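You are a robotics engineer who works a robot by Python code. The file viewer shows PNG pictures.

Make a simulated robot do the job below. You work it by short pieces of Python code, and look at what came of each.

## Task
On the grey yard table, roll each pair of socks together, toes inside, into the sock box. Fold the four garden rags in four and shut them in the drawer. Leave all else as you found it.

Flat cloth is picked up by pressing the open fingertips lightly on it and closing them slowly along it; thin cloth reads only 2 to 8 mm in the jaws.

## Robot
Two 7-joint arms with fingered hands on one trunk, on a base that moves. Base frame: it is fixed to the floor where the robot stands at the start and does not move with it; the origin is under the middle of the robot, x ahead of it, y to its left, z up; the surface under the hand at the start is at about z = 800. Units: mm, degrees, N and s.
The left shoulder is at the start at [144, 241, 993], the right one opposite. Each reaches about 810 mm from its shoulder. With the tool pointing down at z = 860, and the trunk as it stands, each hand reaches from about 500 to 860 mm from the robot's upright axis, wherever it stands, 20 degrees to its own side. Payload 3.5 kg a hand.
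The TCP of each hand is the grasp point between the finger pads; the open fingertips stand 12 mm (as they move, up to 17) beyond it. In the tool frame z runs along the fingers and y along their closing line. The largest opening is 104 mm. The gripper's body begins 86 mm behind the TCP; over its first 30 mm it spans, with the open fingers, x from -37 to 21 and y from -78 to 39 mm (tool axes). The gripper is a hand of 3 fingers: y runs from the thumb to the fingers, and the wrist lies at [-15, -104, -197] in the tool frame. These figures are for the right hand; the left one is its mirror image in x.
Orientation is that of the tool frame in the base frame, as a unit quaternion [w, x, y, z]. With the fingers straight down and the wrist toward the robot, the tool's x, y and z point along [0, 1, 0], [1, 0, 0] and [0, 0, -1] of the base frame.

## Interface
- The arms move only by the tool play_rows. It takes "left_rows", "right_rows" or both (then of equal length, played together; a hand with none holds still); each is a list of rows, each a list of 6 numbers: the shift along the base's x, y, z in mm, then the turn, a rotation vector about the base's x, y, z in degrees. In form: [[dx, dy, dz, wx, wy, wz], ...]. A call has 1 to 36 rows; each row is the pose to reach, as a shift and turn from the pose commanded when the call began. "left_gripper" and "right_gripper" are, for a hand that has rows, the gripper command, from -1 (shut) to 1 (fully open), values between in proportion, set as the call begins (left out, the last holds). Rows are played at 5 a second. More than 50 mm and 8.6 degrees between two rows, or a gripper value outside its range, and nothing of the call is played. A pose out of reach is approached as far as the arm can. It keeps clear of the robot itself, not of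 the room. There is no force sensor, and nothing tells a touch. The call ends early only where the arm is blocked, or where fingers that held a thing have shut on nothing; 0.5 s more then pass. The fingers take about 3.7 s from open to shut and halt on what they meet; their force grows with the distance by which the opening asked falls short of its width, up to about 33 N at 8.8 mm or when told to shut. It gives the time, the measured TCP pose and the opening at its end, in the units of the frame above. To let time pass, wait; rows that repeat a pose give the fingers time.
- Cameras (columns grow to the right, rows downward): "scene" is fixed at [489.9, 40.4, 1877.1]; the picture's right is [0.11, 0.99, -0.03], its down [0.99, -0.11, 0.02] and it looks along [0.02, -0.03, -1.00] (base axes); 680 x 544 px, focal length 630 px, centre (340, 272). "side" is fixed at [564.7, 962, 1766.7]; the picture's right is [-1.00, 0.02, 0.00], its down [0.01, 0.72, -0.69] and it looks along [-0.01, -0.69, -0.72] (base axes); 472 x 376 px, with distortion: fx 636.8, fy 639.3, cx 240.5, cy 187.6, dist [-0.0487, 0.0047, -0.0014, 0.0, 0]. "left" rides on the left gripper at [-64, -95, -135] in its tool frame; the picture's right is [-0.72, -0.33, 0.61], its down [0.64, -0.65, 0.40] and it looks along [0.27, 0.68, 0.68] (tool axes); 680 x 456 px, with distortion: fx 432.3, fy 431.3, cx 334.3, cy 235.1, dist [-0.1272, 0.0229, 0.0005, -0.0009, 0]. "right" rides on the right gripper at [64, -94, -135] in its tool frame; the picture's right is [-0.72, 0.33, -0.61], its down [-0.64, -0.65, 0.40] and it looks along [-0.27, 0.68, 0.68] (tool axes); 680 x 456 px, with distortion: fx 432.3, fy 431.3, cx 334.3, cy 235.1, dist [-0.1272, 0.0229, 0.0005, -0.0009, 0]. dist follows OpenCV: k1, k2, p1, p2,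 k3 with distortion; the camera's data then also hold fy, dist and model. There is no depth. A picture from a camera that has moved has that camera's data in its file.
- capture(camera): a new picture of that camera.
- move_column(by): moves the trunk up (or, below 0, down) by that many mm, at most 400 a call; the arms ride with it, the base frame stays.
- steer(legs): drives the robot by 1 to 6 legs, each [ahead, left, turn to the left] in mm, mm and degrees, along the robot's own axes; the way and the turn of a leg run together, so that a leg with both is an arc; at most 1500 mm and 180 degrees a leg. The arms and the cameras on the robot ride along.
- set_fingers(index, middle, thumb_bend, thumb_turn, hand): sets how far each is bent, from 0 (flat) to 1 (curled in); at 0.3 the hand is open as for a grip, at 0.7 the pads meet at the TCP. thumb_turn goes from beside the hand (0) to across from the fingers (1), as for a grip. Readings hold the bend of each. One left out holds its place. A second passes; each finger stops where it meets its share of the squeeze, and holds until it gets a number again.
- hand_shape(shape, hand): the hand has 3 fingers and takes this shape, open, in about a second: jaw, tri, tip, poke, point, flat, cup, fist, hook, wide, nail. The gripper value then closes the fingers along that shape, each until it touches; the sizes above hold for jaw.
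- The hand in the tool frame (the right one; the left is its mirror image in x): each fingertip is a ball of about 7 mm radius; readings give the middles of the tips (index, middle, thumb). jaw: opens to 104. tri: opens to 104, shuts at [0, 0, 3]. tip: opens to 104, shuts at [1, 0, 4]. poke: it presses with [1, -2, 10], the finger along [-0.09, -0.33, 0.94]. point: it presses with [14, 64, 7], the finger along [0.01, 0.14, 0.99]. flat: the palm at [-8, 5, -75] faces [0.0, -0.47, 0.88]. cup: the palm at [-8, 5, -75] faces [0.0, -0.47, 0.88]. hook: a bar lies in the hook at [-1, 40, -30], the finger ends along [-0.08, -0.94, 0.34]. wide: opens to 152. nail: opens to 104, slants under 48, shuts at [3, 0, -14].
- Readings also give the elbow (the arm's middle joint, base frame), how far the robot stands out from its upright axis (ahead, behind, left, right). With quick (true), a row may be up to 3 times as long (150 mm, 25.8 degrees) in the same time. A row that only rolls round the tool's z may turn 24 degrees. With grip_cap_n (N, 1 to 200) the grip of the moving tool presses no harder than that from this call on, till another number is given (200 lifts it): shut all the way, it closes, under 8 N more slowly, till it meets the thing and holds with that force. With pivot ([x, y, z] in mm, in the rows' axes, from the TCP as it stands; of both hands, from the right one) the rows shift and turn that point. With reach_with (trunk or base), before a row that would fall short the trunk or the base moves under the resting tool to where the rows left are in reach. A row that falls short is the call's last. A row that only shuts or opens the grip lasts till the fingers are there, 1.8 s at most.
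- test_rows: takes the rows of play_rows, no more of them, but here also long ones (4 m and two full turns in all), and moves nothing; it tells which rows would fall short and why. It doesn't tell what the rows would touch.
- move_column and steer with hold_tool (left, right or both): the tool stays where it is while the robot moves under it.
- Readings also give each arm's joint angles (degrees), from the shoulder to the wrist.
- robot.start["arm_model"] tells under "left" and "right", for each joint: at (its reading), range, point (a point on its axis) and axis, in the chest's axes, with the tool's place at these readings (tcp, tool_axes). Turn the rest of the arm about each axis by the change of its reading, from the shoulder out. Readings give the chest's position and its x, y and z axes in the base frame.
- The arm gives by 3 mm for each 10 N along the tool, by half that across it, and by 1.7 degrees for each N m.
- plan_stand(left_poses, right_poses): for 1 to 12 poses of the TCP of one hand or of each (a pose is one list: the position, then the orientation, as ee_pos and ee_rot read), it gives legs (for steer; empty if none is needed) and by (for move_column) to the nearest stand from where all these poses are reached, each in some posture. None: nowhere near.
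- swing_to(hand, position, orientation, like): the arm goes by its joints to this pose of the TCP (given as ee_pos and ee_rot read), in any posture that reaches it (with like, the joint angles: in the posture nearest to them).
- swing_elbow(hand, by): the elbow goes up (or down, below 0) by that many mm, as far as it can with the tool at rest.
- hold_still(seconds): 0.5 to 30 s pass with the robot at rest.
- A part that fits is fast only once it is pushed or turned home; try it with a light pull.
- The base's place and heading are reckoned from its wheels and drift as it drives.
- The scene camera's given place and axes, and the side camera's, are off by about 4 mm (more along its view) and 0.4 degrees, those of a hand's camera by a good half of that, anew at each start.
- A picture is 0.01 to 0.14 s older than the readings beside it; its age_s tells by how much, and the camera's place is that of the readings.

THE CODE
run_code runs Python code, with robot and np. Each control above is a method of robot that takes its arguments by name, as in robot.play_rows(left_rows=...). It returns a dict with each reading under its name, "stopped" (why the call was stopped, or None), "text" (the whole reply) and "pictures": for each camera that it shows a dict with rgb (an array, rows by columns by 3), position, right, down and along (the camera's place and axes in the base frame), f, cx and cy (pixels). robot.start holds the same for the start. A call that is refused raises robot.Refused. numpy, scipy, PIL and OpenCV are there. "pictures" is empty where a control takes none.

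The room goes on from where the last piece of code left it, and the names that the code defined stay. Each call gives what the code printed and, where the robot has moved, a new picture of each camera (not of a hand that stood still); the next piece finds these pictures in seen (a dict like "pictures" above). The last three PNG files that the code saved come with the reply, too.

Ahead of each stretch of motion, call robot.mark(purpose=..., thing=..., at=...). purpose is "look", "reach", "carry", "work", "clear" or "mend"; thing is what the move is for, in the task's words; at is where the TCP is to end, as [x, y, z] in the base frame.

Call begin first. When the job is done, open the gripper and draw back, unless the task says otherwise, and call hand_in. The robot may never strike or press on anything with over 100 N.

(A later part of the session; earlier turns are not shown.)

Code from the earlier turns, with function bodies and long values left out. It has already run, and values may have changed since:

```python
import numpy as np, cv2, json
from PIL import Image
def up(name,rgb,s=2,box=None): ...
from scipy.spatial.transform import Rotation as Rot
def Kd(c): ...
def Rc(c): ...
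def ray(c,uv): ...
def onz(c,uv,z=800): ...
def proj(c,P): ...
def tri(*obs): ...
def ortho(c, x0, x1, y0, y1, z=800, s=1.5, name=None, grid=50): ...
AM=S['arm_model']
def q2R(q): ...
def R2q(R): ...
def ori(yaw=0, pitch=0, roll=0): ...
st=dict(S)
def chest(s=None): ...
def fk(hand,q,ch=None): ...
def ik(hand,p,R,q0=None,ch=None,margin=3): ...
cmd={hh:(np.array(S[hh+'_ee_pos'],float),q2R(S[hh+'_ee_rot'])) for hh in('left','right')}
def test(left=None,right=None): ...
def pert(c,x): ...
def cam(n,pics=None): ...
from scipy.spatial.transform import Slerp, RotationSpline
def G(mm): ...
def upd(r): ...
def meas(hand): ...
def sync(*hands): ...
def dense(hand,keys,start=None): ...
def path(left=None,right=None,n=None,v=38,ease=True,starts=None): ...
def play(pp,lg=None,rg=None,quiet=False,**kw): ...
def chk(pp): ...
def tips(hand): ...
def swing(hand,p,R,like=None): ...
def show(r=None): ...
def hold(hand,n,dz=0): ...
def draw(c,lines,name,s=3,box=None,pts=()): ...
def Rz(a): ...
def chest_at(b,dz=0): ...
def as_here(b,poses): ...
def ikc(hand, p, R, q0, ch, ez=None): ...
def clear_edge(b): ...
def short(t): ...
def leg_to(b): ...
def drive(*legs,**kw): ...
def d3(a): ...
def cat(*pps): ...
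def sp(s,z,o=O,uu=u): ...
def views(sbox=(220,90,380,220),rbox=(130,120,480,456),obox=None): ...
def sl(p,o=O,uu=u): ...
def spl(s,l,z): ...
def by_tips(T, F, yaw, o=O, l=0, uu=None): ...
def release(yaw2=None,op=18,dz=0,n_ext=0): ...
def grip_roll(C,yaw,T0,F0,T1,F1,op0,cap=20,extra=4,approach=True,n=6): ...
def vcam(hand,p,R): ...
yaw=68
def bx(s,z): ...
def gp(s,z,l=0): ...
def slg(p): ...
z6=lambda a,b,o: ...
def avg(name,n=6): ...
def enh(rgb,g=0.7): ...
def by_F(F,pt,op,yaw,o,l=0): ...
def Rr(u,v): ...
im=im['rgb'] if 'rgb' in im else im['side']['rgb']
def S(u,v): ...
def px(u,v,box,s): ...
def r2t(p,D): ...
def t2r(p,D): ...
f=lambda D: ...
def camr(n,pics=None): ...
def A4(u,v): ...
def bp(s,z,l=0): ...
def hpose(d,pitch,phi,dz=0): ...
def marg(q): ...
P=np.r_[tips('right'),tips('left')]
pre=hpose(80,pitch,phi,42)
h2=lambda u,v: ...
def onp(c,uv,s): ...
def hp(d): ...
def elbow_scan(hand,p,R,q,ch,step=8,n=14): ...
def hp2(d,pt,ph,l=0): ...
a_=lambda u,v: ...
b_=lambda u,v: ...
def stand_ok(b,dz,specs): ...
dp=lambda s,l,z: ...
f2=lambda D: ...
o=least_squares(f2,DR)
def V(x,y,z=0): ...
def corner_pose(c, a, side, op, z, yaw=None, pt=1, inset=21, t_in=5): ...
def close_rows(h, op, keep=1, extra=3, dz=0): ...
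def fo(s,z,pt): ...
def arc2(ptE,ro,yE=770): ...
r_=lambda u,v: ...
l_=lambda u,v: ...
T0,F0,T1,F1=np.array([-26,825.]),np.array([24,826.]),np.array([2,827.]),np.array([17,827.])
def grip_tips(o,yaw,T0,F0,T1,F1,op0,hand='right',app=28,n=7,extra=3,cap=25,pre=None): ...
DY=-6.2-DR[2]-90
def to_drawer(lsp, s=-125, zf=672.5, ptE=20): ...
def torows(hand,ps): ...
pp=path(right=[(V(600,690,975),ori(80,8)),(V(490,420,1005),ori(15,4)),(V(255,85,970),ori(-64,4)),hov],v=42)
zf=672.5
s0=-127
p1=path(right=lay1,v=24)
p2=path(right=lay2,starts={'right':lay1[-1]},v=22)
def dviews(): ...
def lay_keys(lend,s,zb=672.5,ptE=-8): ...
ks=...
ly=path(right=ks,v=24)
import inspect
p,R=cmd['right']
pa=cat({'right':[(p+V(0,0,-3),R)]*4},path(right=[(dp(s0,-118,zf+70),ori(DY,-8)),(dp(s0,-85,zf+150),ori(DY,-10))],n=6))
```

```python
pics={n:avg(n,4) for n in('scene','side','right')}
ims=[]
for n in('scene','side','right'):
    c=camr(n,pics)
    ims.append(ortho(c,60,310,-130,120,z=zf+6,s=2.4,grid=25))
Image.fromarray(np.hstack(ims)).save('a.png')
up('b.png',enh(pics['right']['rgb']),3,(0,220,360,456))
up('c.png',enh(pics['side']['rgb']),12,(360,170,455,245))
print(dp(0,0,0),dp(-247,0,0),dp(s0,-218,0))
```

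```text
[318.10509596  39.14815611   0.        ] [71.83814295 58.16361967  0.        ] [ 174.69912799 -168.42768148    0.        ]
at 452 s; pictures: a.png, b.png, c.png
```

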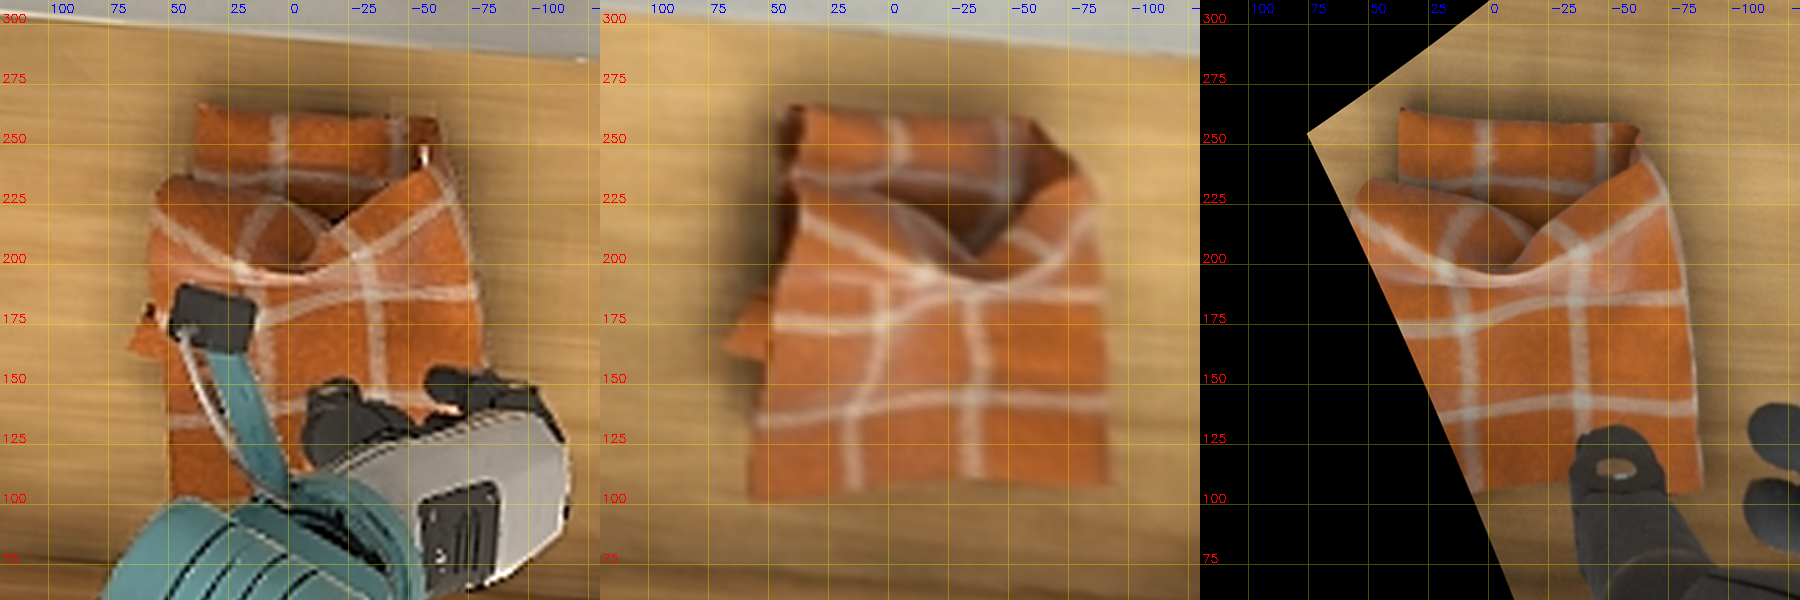

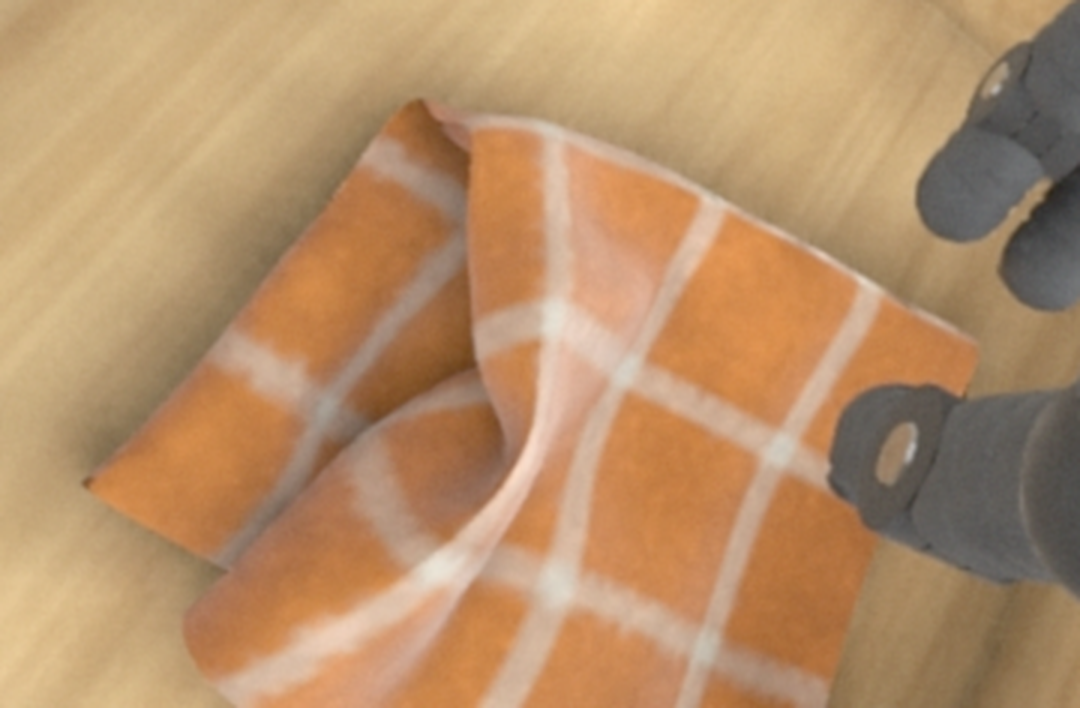

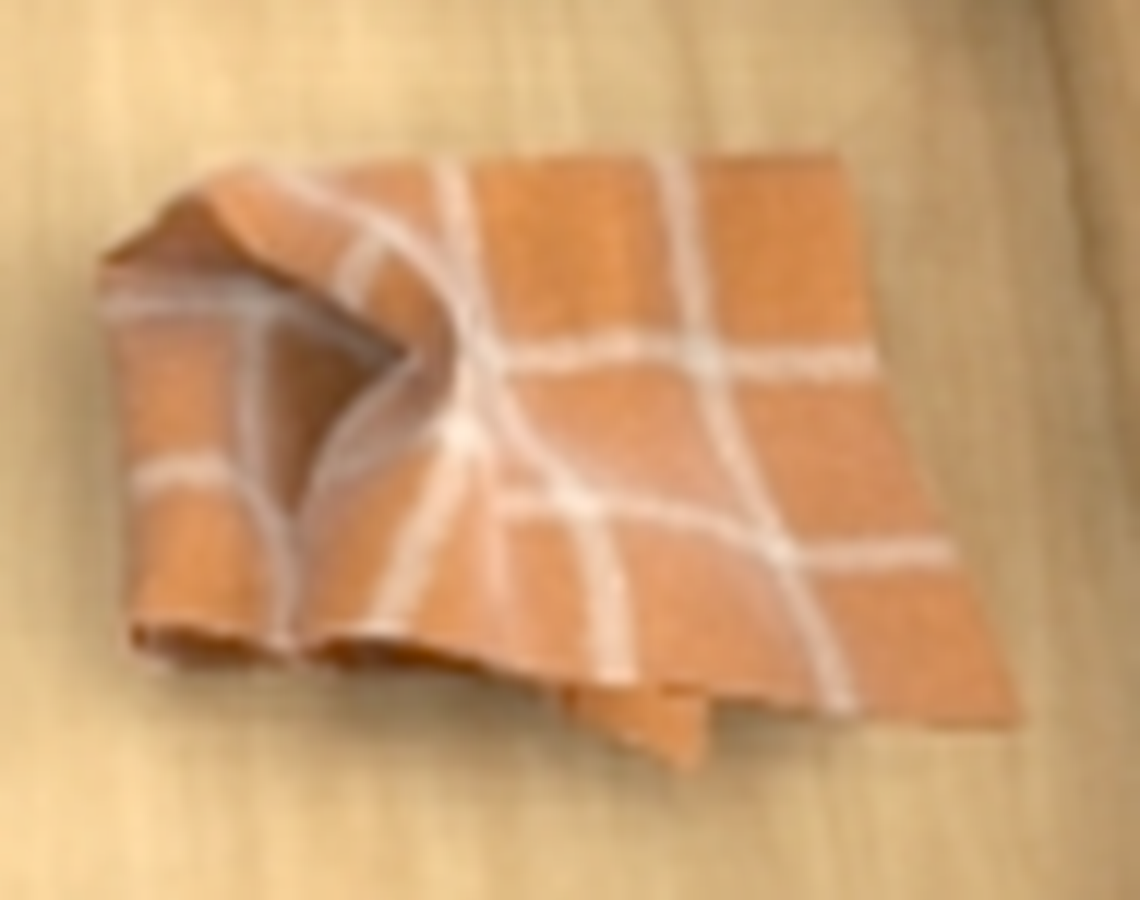

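```python
print({k:st[k] for k in st if 'stands' in k or 'out' in k or 'chest' in k})
print(AM['right']['range'],AM['left']['range'])
rng=np.random.default_rng(0)
def best(hand,p,R,ch,n=6,q0=None):
    rg_=np.array(AM[hand]['range']);out=[]
    seeds=([np.array(q0,float)] if q0 is not None else [])+[np.array([56,60,-43,86,99,-69,-50.]),np.array([100,72,-92,100,94,-67,0.])]+[rg_[:,0]+(rg_[:,1]-rg_[:,0])*rng.uniform(.2,.8,7) for _ in range(n-2)]
    for s in seeds:
        q,e=ikc(hand,np.array(p,float),R,s,ch)
        out.append((marg(q) if e<1 else -e,q))
    out.sort(key=lambda a:-a[0]);return round(out[0][0]),out[0][1].round().astype(int).tolist()
ch=chest()
for x in(480,520,560,600,640,680):
    print(x,[ (best('right',V(x,725,z),ori(87,0),ch,3),best('left',V(x,725,z),ori(-93,0),ch,3)) for z in(811,980)])
```

```text
{'stands out': [560.0, 240.0, 560.0, 840.0], 'chest position': [129.2, 746.1, 1194.1], 'chest axes': [[0.9886, -0.0625, -0.137], [0.0631, 0.998, -0.0001], [0.1368, -0.0085, 0.9906]], "left joints allow a turn about the tool's z of": [130.0, -200.0], "right joints allow a turn about the tool's z of": [70.0, -10.0]}
[[-66.0, 170.0], [-23.0, 147.0], [-147.0, 147.0], [2.0, 144.0], [-164.0, 164.0], [-115.0, 115.0], [-172.0, 172.0]] [[-66.0, 170.0], [-23.0, 147.0], [-147.0, 147.0], [2.0, 144.0], [-164.0, 164.0], [-115.0, 115.0], [-172.0, 172.0]]
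480 [((44, [57, 27, -74, 100, 70, -58, -27]), (43, [57, 27, -73, 101, 69, -58, -26])), ((32, [85, 30, -77, 112, 89, -63, -13]), (32, [85, 31, -78, 112, 88, -63, -11]))]
520 [((47, [79, 24, -98, 90, 91, -41, -32]), (48, [62, 25, -76, 91, 77, -56, -33])), ((43, [88, 28, -80, 101, 95, -62, -21]), (41, [87, 29, -79, 103, 94, -62, -19]))]
560 [((43, [71, 20, -85, 78, 91, -51, -42]), (45, [79, 22, -98, 80, 100, -42, -42])), ((47, [92, 24, -85, 90, 102, -60, -30]), (50, [93, 27, -87, 92, 103, -58, -29]))]
600 [((38, [76, 15, -88, 64, 102, -51, -53]), (41, [79, 18, -95, 67, 108, -47, -53])), ((43, [97, 20, -91, 77, 112, -58, -40]), (46, [96, 23, -90, 80, 111, -58, -39]))]
640 [((29, [78, 6, -91, 44, 113, -54, -67]), (33, [78, 10, -91, 49, 113, -53, -65])), ((36, [95, 13, -87, 61, 114, -64, -49]), (40, [97, 17, -91, 65, -63, 62, 131]))]
680 [((-9, [79, -9, -86, 11, 118, -62, -84]), (-3, [79, -7, -85, 11, 117, -64, -85])), ((25, [92, 2, -77, 37, 108, -73, -60]), (32, [94, 9, -84, 44, 115, -70, -59]))]
at 452 s; pictures: none, as the robot has not moved
```

```python
S0=robot.start;print(S0['chest position'],S0['chest axes'])
cp0=np.array(S0['chest position']);cR0=np.array(S0['chest axes']).T
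cp1,cR1=chest();b0=st['robot x, y, heading'];cp1=Rz(-b0[2])@(cp1-[b0[0],b0[1],0]);cR1=Rz(-b0[2])@cR1
print(cp1,Rot.from_matrix(cR1).as_euler('zyx',degrees=True),Rot.from_matrix(cR0).as_euler('zyx',degrees=True))
def chest_m(b,t):
    # t: 0 trunk as at start, 1 as raised by 190
    R=Slerp([0,1],Rot.from_matrix([cR0,cR1]))(t).as_matrix();p=cp0*(1-t)+cp1*t
    return Rz(b[2])@p+[b[0],b[1],0],Rz(b[2])@R
for b,t in(((95,600,-85),1),((95,600,-85),.5),((95,600,-75),.5),((95,600,-85),0)):
    ch=chest_m(b,t);print(b,t)
    for l in(173,77,18,-78):
        print('  ',l,[ (best('right',dp(s,l,z),ori(DY+90,0),ch,2)[0],best('left',dp(s,l,z),ori(DY-90,0),ch,2)[0]) for s,z in((-35,960),(-35,830),(-175,692))])
```

```text
[125.0, 0.0, 1000.1] [[0.9378, 0.0, -0.3472], [0.0, 1.0, 0.0], [0.3472, 0.0, 0.9378]]
[ 4.88975291e+01 -2.85735116e-01  1.19410000e+03] [-0.32006664  7.87588865  0.03678528] [ 0.         20.31597302 -0.        ]
(95, 600, -85) 1
   173 [(23, 30), (22, 39), (42, 48)]
   77 [(21, 43), (17, 52), (36, 35)]
   18 [(14, 38), (2, 46), (26, -8)]
   -78 [(-37, -20), (-53, -34), (-46, -69)]
(95, 600, -85) 0.5
   173 [(24, 23), (24, 23), (33, 34)]
   77 [(24, 38), (24, 47), (47, 48)]
   18 [(20, 34), (20, 41), (43, 40)]
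   -78 [(-15, 19), (-15, 24), (27, -16)]
(95, 600, -75) 0.5
   173 [(35, 33), (35, 33), (24, 44)]
   77 [(40, 35), (40, 47), (40, 32)]
   18 [(39, 31), (39, 39), (54, 19)]
   -78 [(28, -26), (29, -26), (50, -46)]
(95, 600, -85) 0
   173 [(24, 23), (23, 13), (15, 16)]
   77 [(24, 26), (26, 36), (33, 38)]
   18 [(21, 24), (25, 40), (46, 48)]
   -78 [(-5, 13), (13, 31), (43, 32)]
at 452 s; pictures: none, as the robot has not moved
```

```python
sc,sd,rc=[camr(n,pics) for n in('scene','side','right')]
# tube end of the top leaf
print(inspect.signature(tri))
P=tri([(rc,(185/3,220+620/3)),(sd,(360+300/12,170+655/12))]) if 'obs' in str(inspect.signature(tri)) or len(inspect.signature(tri).parameters)==1 else None
print(P)
o=V(222,47);yaw=-18
T0,F0,T1,F1=(-24,zf+12),(30,zf+11),(-3,zf+12),(12,zf+11)
pre=[(V(205,10,800),ori(-50,-4))]
pp=path(right=pre+[by_tips(np.add(T0,[0,40]),np.add(F0,[0,40]),yaw,o=o),by_tips(T0,F0,yaw,o=o)])
p1,R1=by_tips(T1,F1,yaw,o=o)
p2=path(right=[(p1+V(-10,-20,120),ori(-18,0)),(V(235,90,980),ori(-10,5)),(V(350,330,1125),ori(25,15)),(V(470,560,1115),ori(62,10)),(V(520,690,985),ori(68,-5)),(V(565,800,875),ori(68,-12)),(V(595,872,826),ori(68,-12))],starts={'right':(p1,R1)})
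print(len(pp['right']),len(p2['right']),chk(pp),chk(cat(pp,p2)))
im=ortho(rc,150,290,-40,100,z=zf+20,s=5,grid=10);im2=ortho(sc,150,290,-40,100,z=zf+20,s=5,grid=10);im3=ortho(sd,150,290,-40,100,z=zf+20,s=5,grid=10)
Image.fromarray(np.hstack([im,im2,im3])).save('a.png')
```

```text
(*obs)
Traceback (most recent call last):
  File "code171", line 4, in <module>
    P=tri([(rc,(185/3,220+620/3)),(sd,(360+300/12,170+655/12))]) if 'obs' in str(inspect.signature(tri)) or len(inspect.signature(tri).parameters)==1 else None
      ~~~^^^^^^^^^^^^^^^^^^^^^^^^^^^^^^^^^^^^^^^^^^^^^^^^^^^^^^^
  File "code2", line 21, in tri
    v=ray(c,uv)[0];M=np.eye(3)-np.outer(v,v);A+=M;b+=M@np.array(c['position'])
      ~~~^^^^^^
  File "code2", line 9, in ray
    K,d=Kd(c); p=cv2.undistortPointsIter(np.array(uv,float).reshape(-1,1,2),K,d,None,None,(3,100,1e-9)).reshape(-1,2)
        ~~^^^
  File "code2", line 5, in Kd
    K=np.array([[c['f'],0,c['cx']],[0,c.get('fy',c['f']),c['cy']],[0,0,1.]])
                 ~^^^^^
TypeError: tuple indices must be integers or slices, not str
at 452 s; pictures: none, as the robot has not moved
```

```python
print(tri((rc,(185/3,220+620/3)),(sd,(360+310/12,170+650/12)),(sc,(180+645/4,465/4))))
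print('cross',tri((rc,(440/3,220+570/3)),(sd,(360+460/12,170+435/12))))
print('bottom tube end',tri((rc,(88/3,220+485/3)),(sd,(360+132/12,170+640/12)),(sc,(180+617/4,545/4))))
o=V(222,47);yaw=-18
T0,F0,T1,F1=(-24,zf+12),(30,zf+11),(-3,zf+12),(12,zf+11)
pre=[(V(205,10,800),ori(-50,-4))]
pp=path(right=pre+[by_tips(np.add(T0,[0,40]),np.add(F0,[0,40]),yaw,o=o),by_tips(T0,F0,yaw,o=o)])
p1,R1=by_tips(T1,F1,yaw,o=o)
p2=path(right=[(p1+V(-10,-20,120),ori(-18,0)),(V(235,90,980),ori(-10,5)),(V(350,330,1125),ori(25,15)),(V(470,560,1115),ori(62,10)),(V(520,690,985),ori(68,-5)),(V(565,800,875),ori(68,-12)),(V(595,872,826),ori(68,-12))],starts={'right':(p1,R1)})
print(len(pp['right']),len(p2['right']),chk(pp),chk(cat(pp,p2)))
im=ortho(rc,150,290,-40,100,z=zf+20,s=4,grid=10);im2=ortho(sc,150,290,-40,100,z=zf+20,s=4,grid=10);im3=ortho(sd,150,290,-40,100,z=zf+20,s=4,grid=10)
Image.fromarray(np.hstack([im,im2,im3])).save('a.png')
```

```text
(array([235.1,  51.3, 688.7]), [3.4, 0.3, 3.6])
cross (array([205.6,  19.7, 714.1]), [1.1, 1.1])
bottom tube end (array([265.4,  37.3, 674.3]), [1.7, 1.1, 2.7])
14 37 True True
at 452 s; pictures: scene, side, a.png
```

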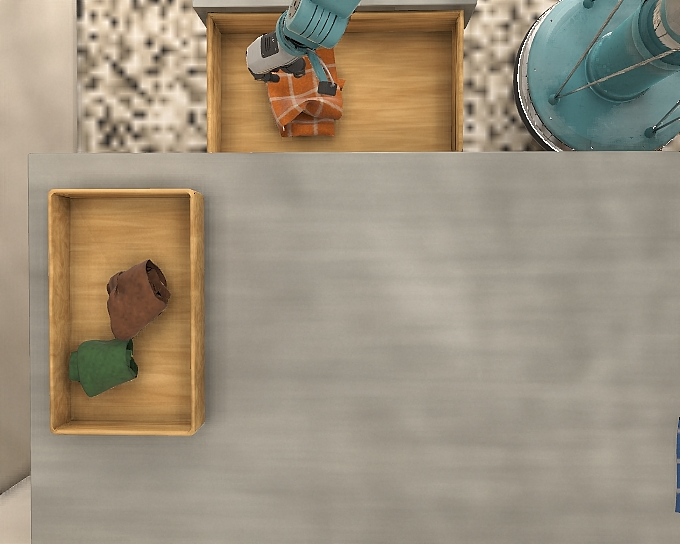

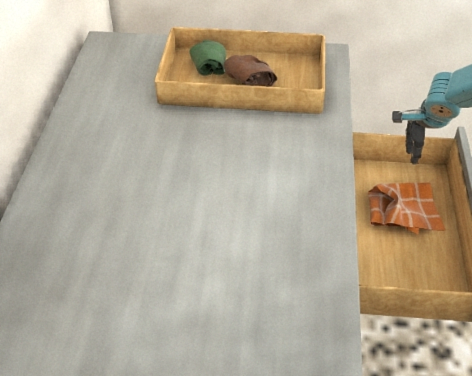

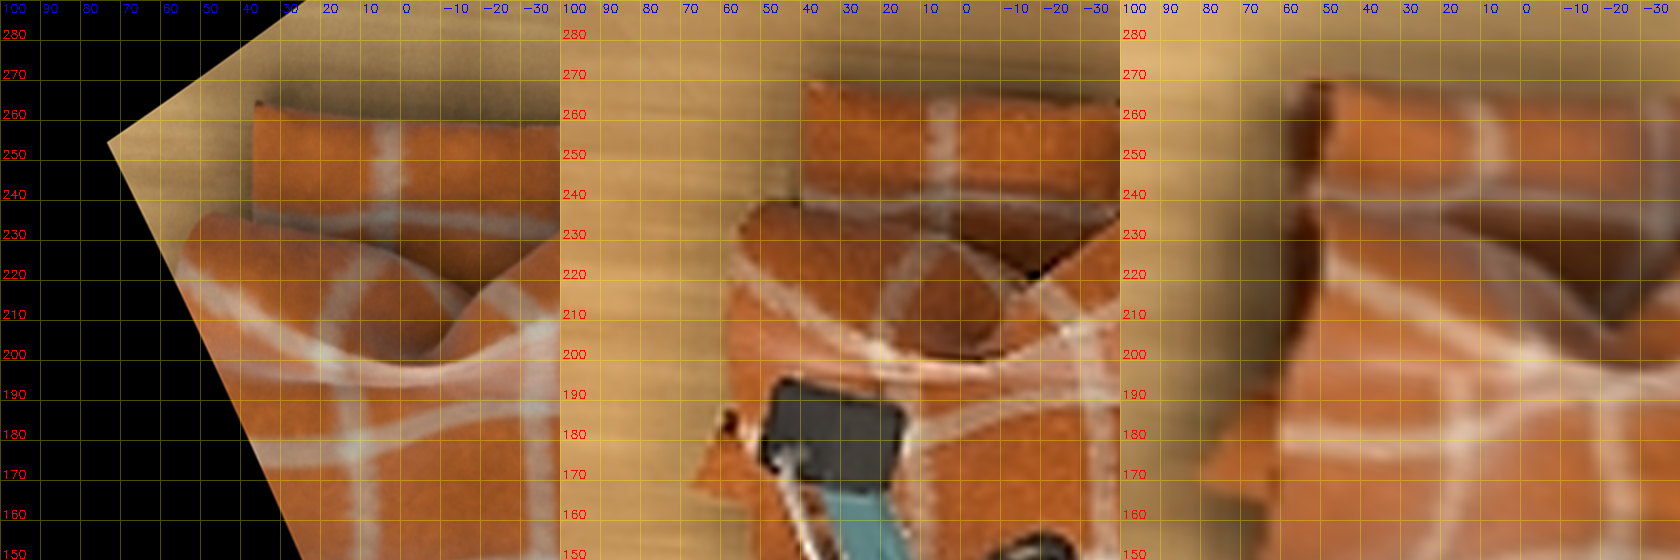

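```python
o=V(222,45);yaw=-14
robot.mark(purpose='mend',thing='orange rag',at=[232.,42.,692.])
ok=grip_tips(o,yaw,(-27,zf+14),(25,zf+17),(2,zf+15),(17,zf+16),37,app=40,n=13,pre=pre)
p,R=cmd['right']
pl=path(right=[(p+V(-6,0,70),R),(V(222,45,860),ori(-14,0))],n=7)
if ok and chk(pl): play(pl)
dviews()
```

```text
set [[23.0, 7.1, 688.6], [23.3, -10.0, 688.0], [-27.5, 1.7, 686.9]] [-0.4  1.1 -0.5]
shut [[4.7, 2.5, 3.9], [-14.1, 3.5, 4.0], [-0.2, -8.1, 3.9]] 0.0 [0.1 0.4 0.4]
t=459.8 stop=None base=[80.4, 749.2, -3.3] chest=[129.5, 745.9, 1193.4]
 left p=[ 620.2 1045.6  925.5] err=[0.2 0.6 0.5] aerr=0.2 open=20.2 q=[56, 60, -43, 87, 99, -69, -50] elb=[317.0, 1228.0, 1094.0]
 right p=[222.7  45.6 859.8] err=[ 0.7  0.6 -0.2] aerr=0.7 open=0.0 q=[31, 114, -97, 85, 42, 30, 60] elb=[74.0, 221.0, 1280.0]
at 462 s; pictures: scene, right, side, a.png, b.png, c.png
```

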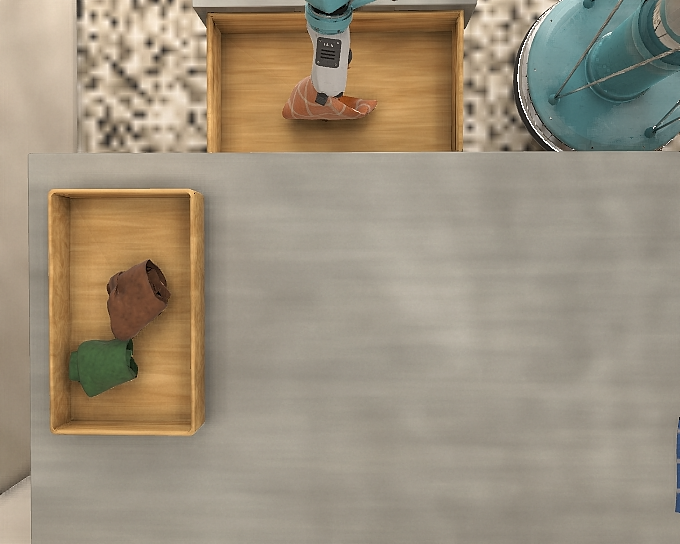

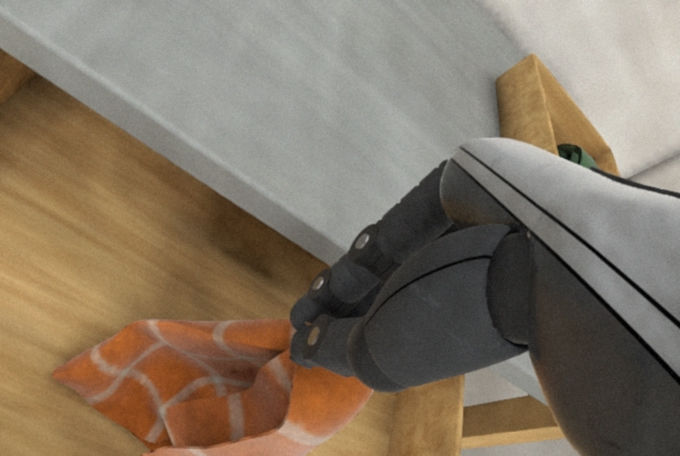

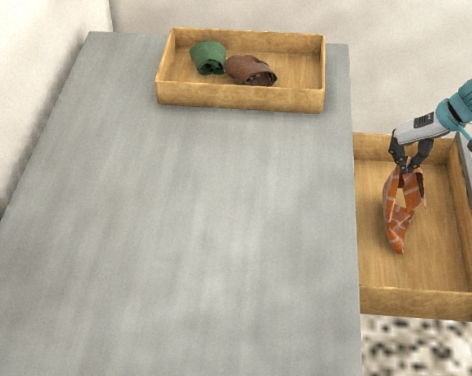

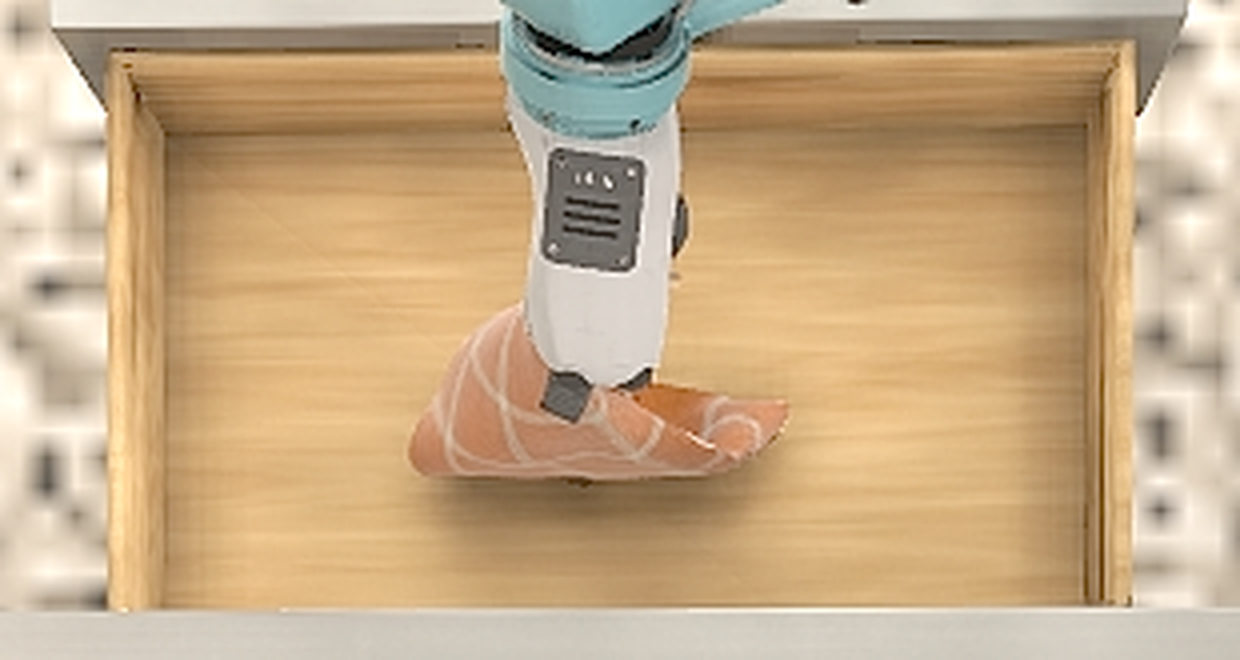

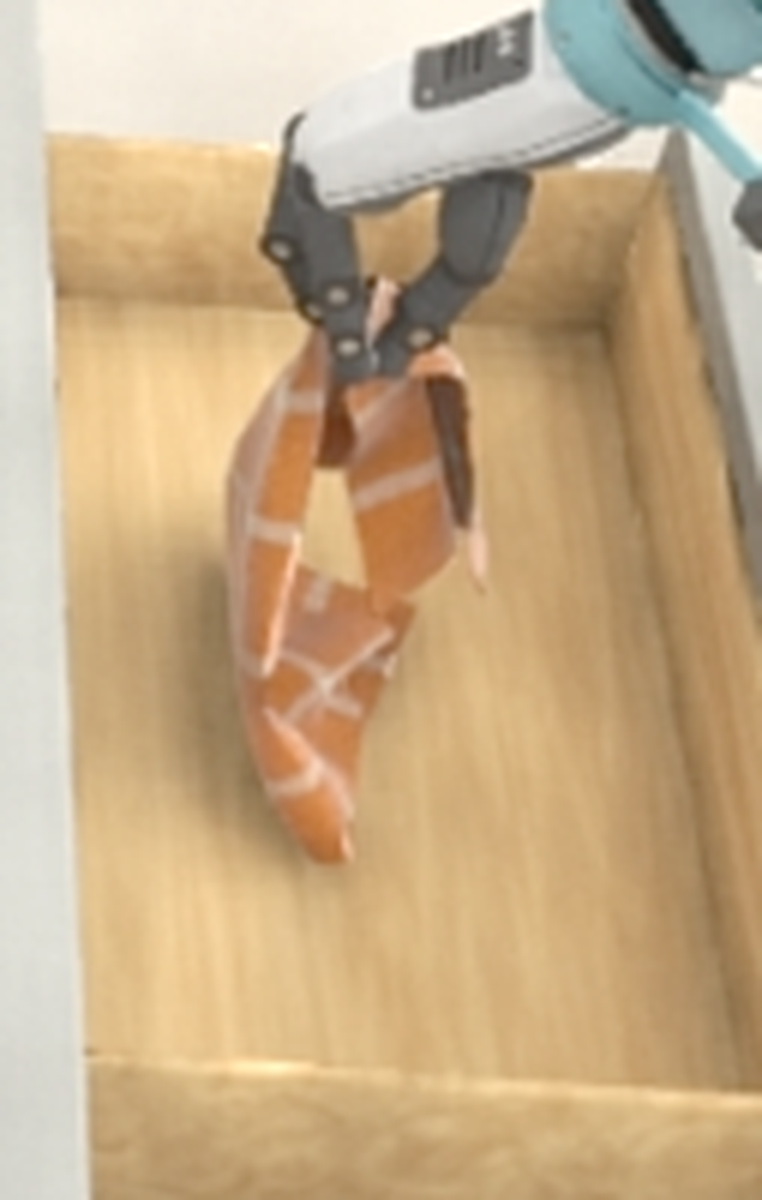

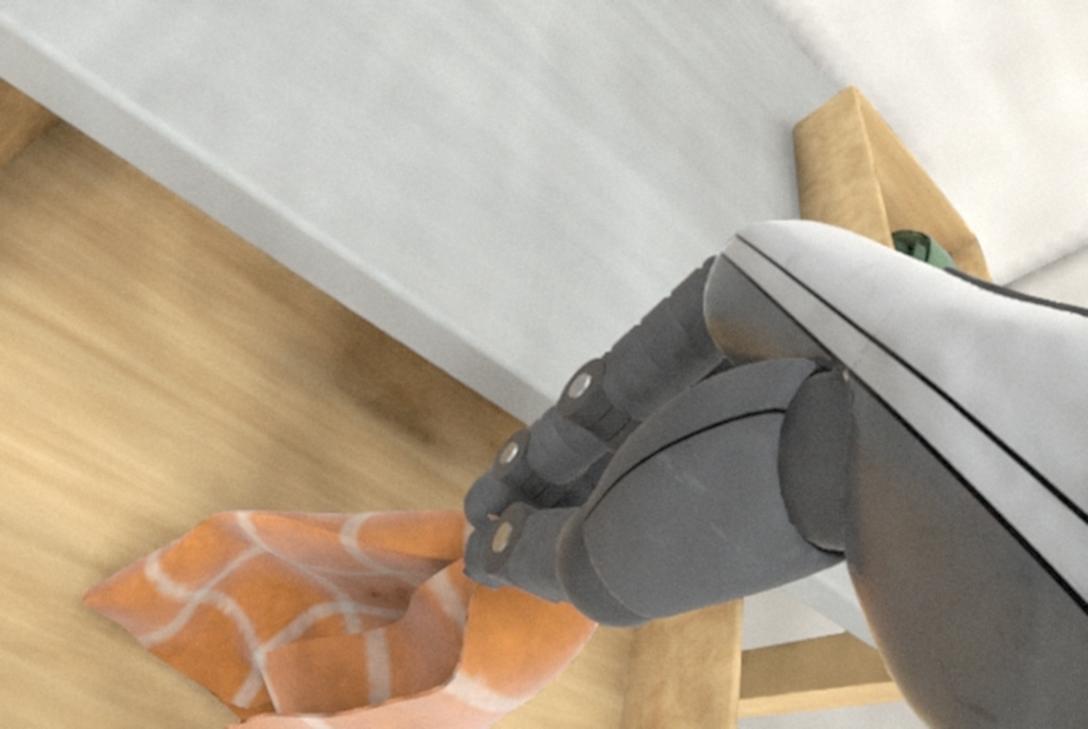

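```python
p2=path(right=[(V(245,110,1000),ori(-6,6)),(V(350,320,1120),ori(25,15)),(V(450,500,1120),ori(55,12))])
print(chk(p2))
robot.mark(purpose='mend',thing='orange rag',at=[450.,500.,1120.])
r=play(p2)
up('a.png',enh(avg('side',4)['rgb']),4,(172,60,472,330));up('b.png',enh(avg('right',2)['rgb']),1.6);up('c.png',enh(avg('left',2)['rgb']),1.6)
```

```text
True
t=466.7 stop=None base=[80.3, 749.2, -3.3] chest=[129.0, 745.8, 1194.3]
 left p=[ 620.1 1045.5  925.7] err=[0.1 0.5 0.7] aerr=0.2 open=20.2 q=[56, 60, -43, 86, 99, -69, -50] elb=[317.0, 1228.0, 1095.0]
 right p=[ 450.1  500.6 1119.9] err=[ 0.1  0.6 -0.1] aerr=0.7 open=0.0 q=[10, 122, 4, 130, -29, 32, 137] elb=[139.0, 250.0, 1356.0]
at 472 s; pictures: scene, right, side, a.png, b.png, c.png
```

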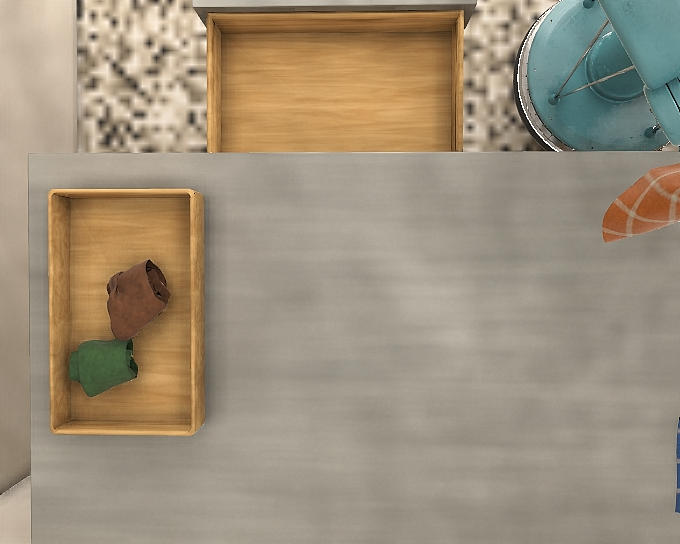

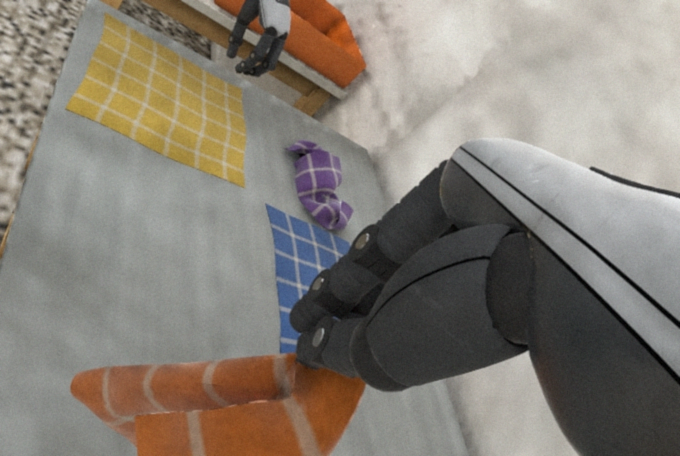

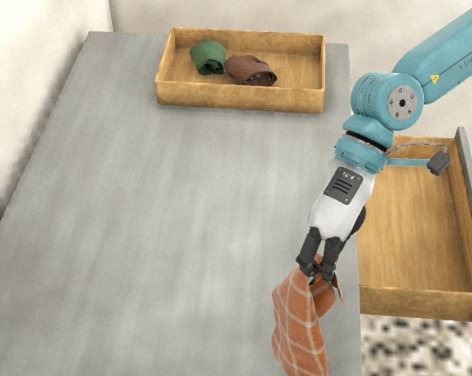

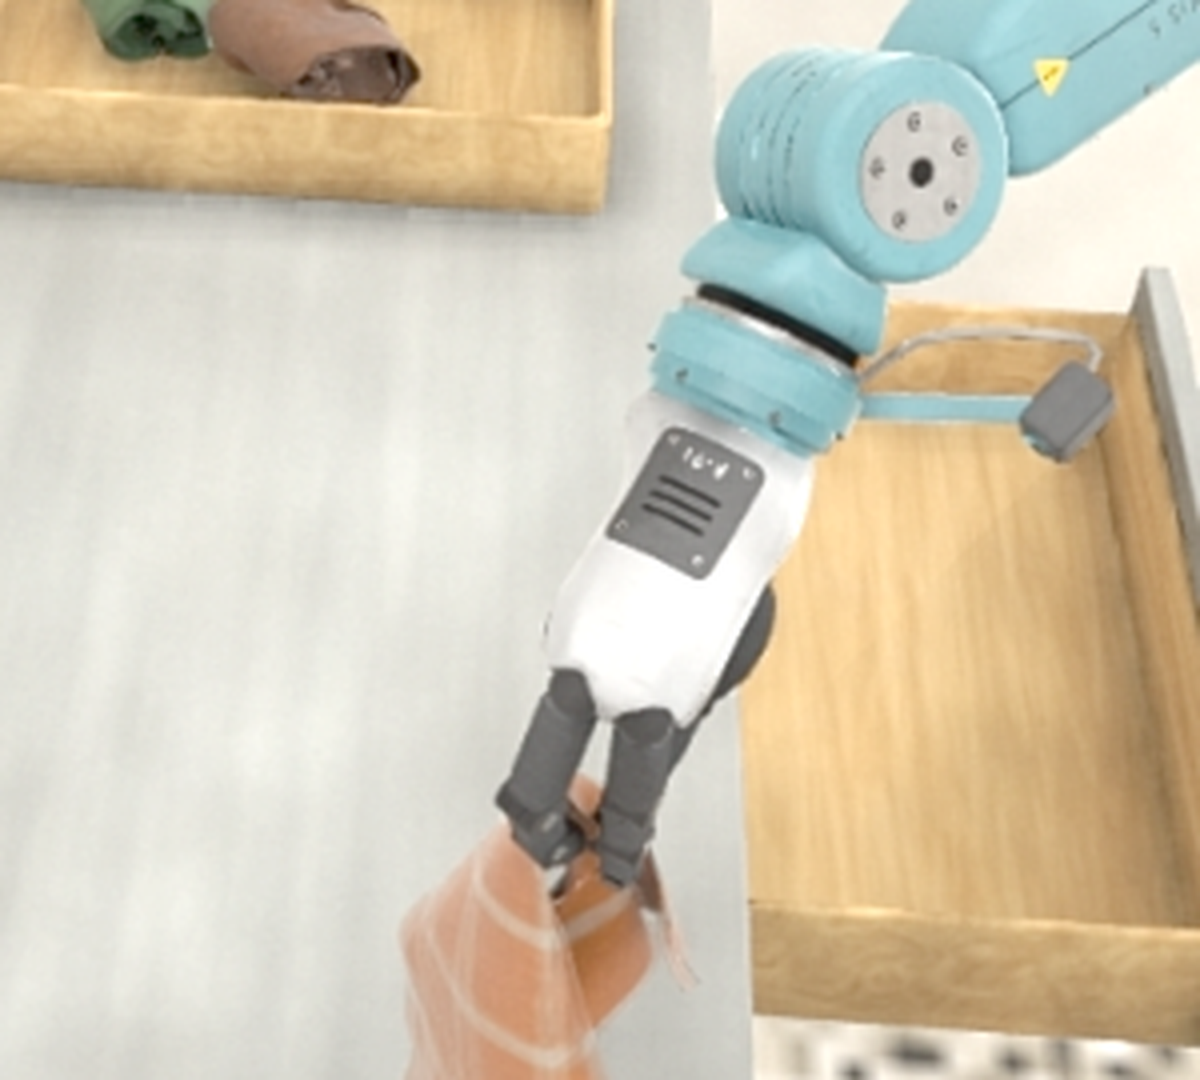

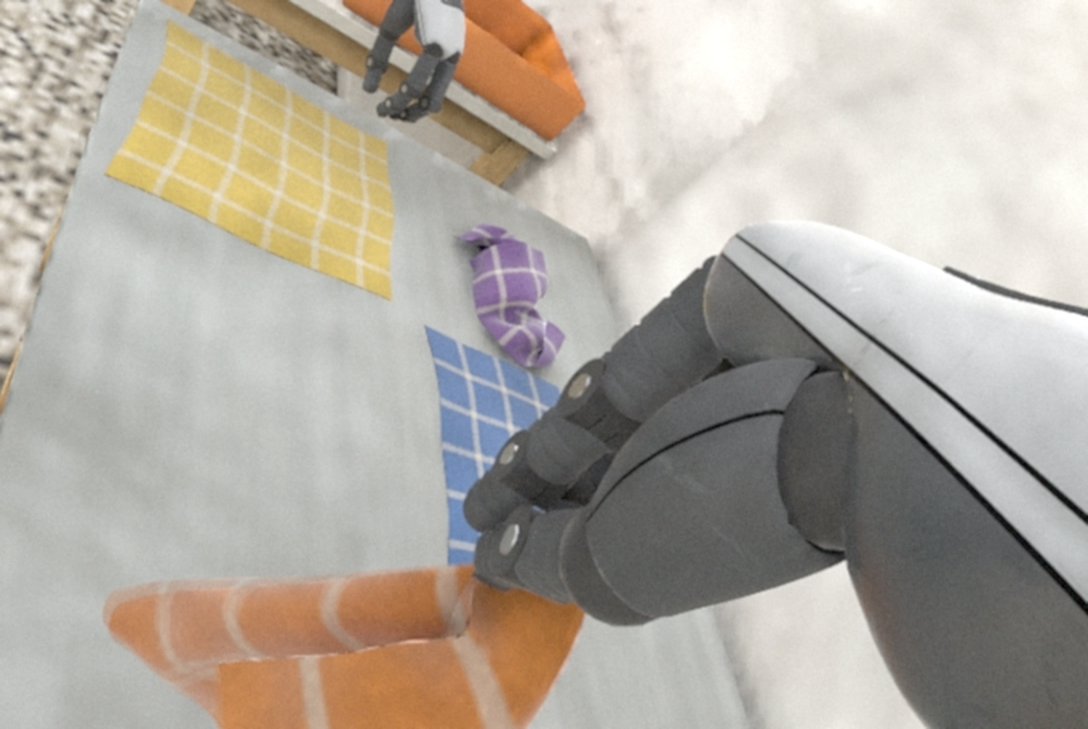

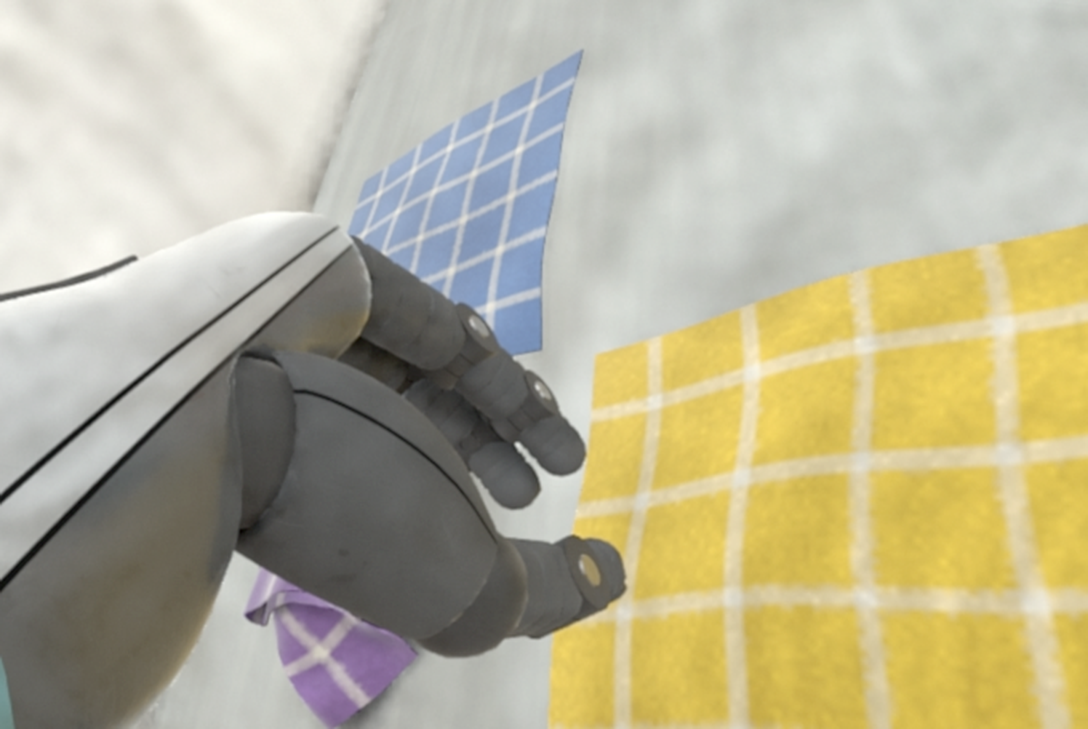

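```python
p3=path(right=[(V(490,590,1030),ori(66,2)),(V(525,700,920),ori(70,-8)),(V(550,780,850),ori(70,-12)),(V(565,825,828),ori(70,-12))])
pE,RE=p3['right'][-1]
p4=cat({'right':[(pE,RE)]*4},path(right=[(pE+V(0,0,50),RE),(V(560,680,960),ori(55,-5))],starts={'right':(pE,RE)}))
print(chk(cat(p3,p4)))
robot.mark(purpose='mend',thing='orange rag',at=[565.,825.,828.])
r=play(p3)
up('b.png',enh(avg('right',2)['rgb']),1.6);up('c.png',enh(avg('left',2)['rgb']),1.6)
```

```text
right hand would fall short: row 7, 8, 9, 10, 11, 12, 13, 14, 15, 16, 17, 18, 19, 20, 21, 22, 23, 24, 25, 26 (row 7: joint 2, 7 at its end (1 is at the shoulder); short by 25.0 mm and 2.0 degrees; another posture of the arm reaches the last pose; with reach_with the robot looks for a place from which the rows are in reach)
right fingertips at the last pose, as now bent (base frame): [[556.0, 684.0, 956.0], [573.0, 674.0, 956.0], [558.0, 673.0, 958.0]]
False
t=473.8 stop=None base=[80.3, 749.2, -3.3] chest=[128.9, 745.8, 1193.9]
 left p=[ 619.9 1045.5  925.9] err=[-0.1  0.5  0.9] aerr=0.2 open=20.2 q=[56, 60, -43, 86, 99, -69, -50] elb=[317.0, 1228.0, 1095.0]
 right p=[508.8 642.9 975.7] err=[ -56.2 -182.1  147.7] aerr=9.0 open=0.0 q=[-51, 147, 48, 115, -68, 26, 172] elb=[359.0, 342.0, 1312.0]
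at 476 s; pictures: scene, right, side, b.png, c.png
```

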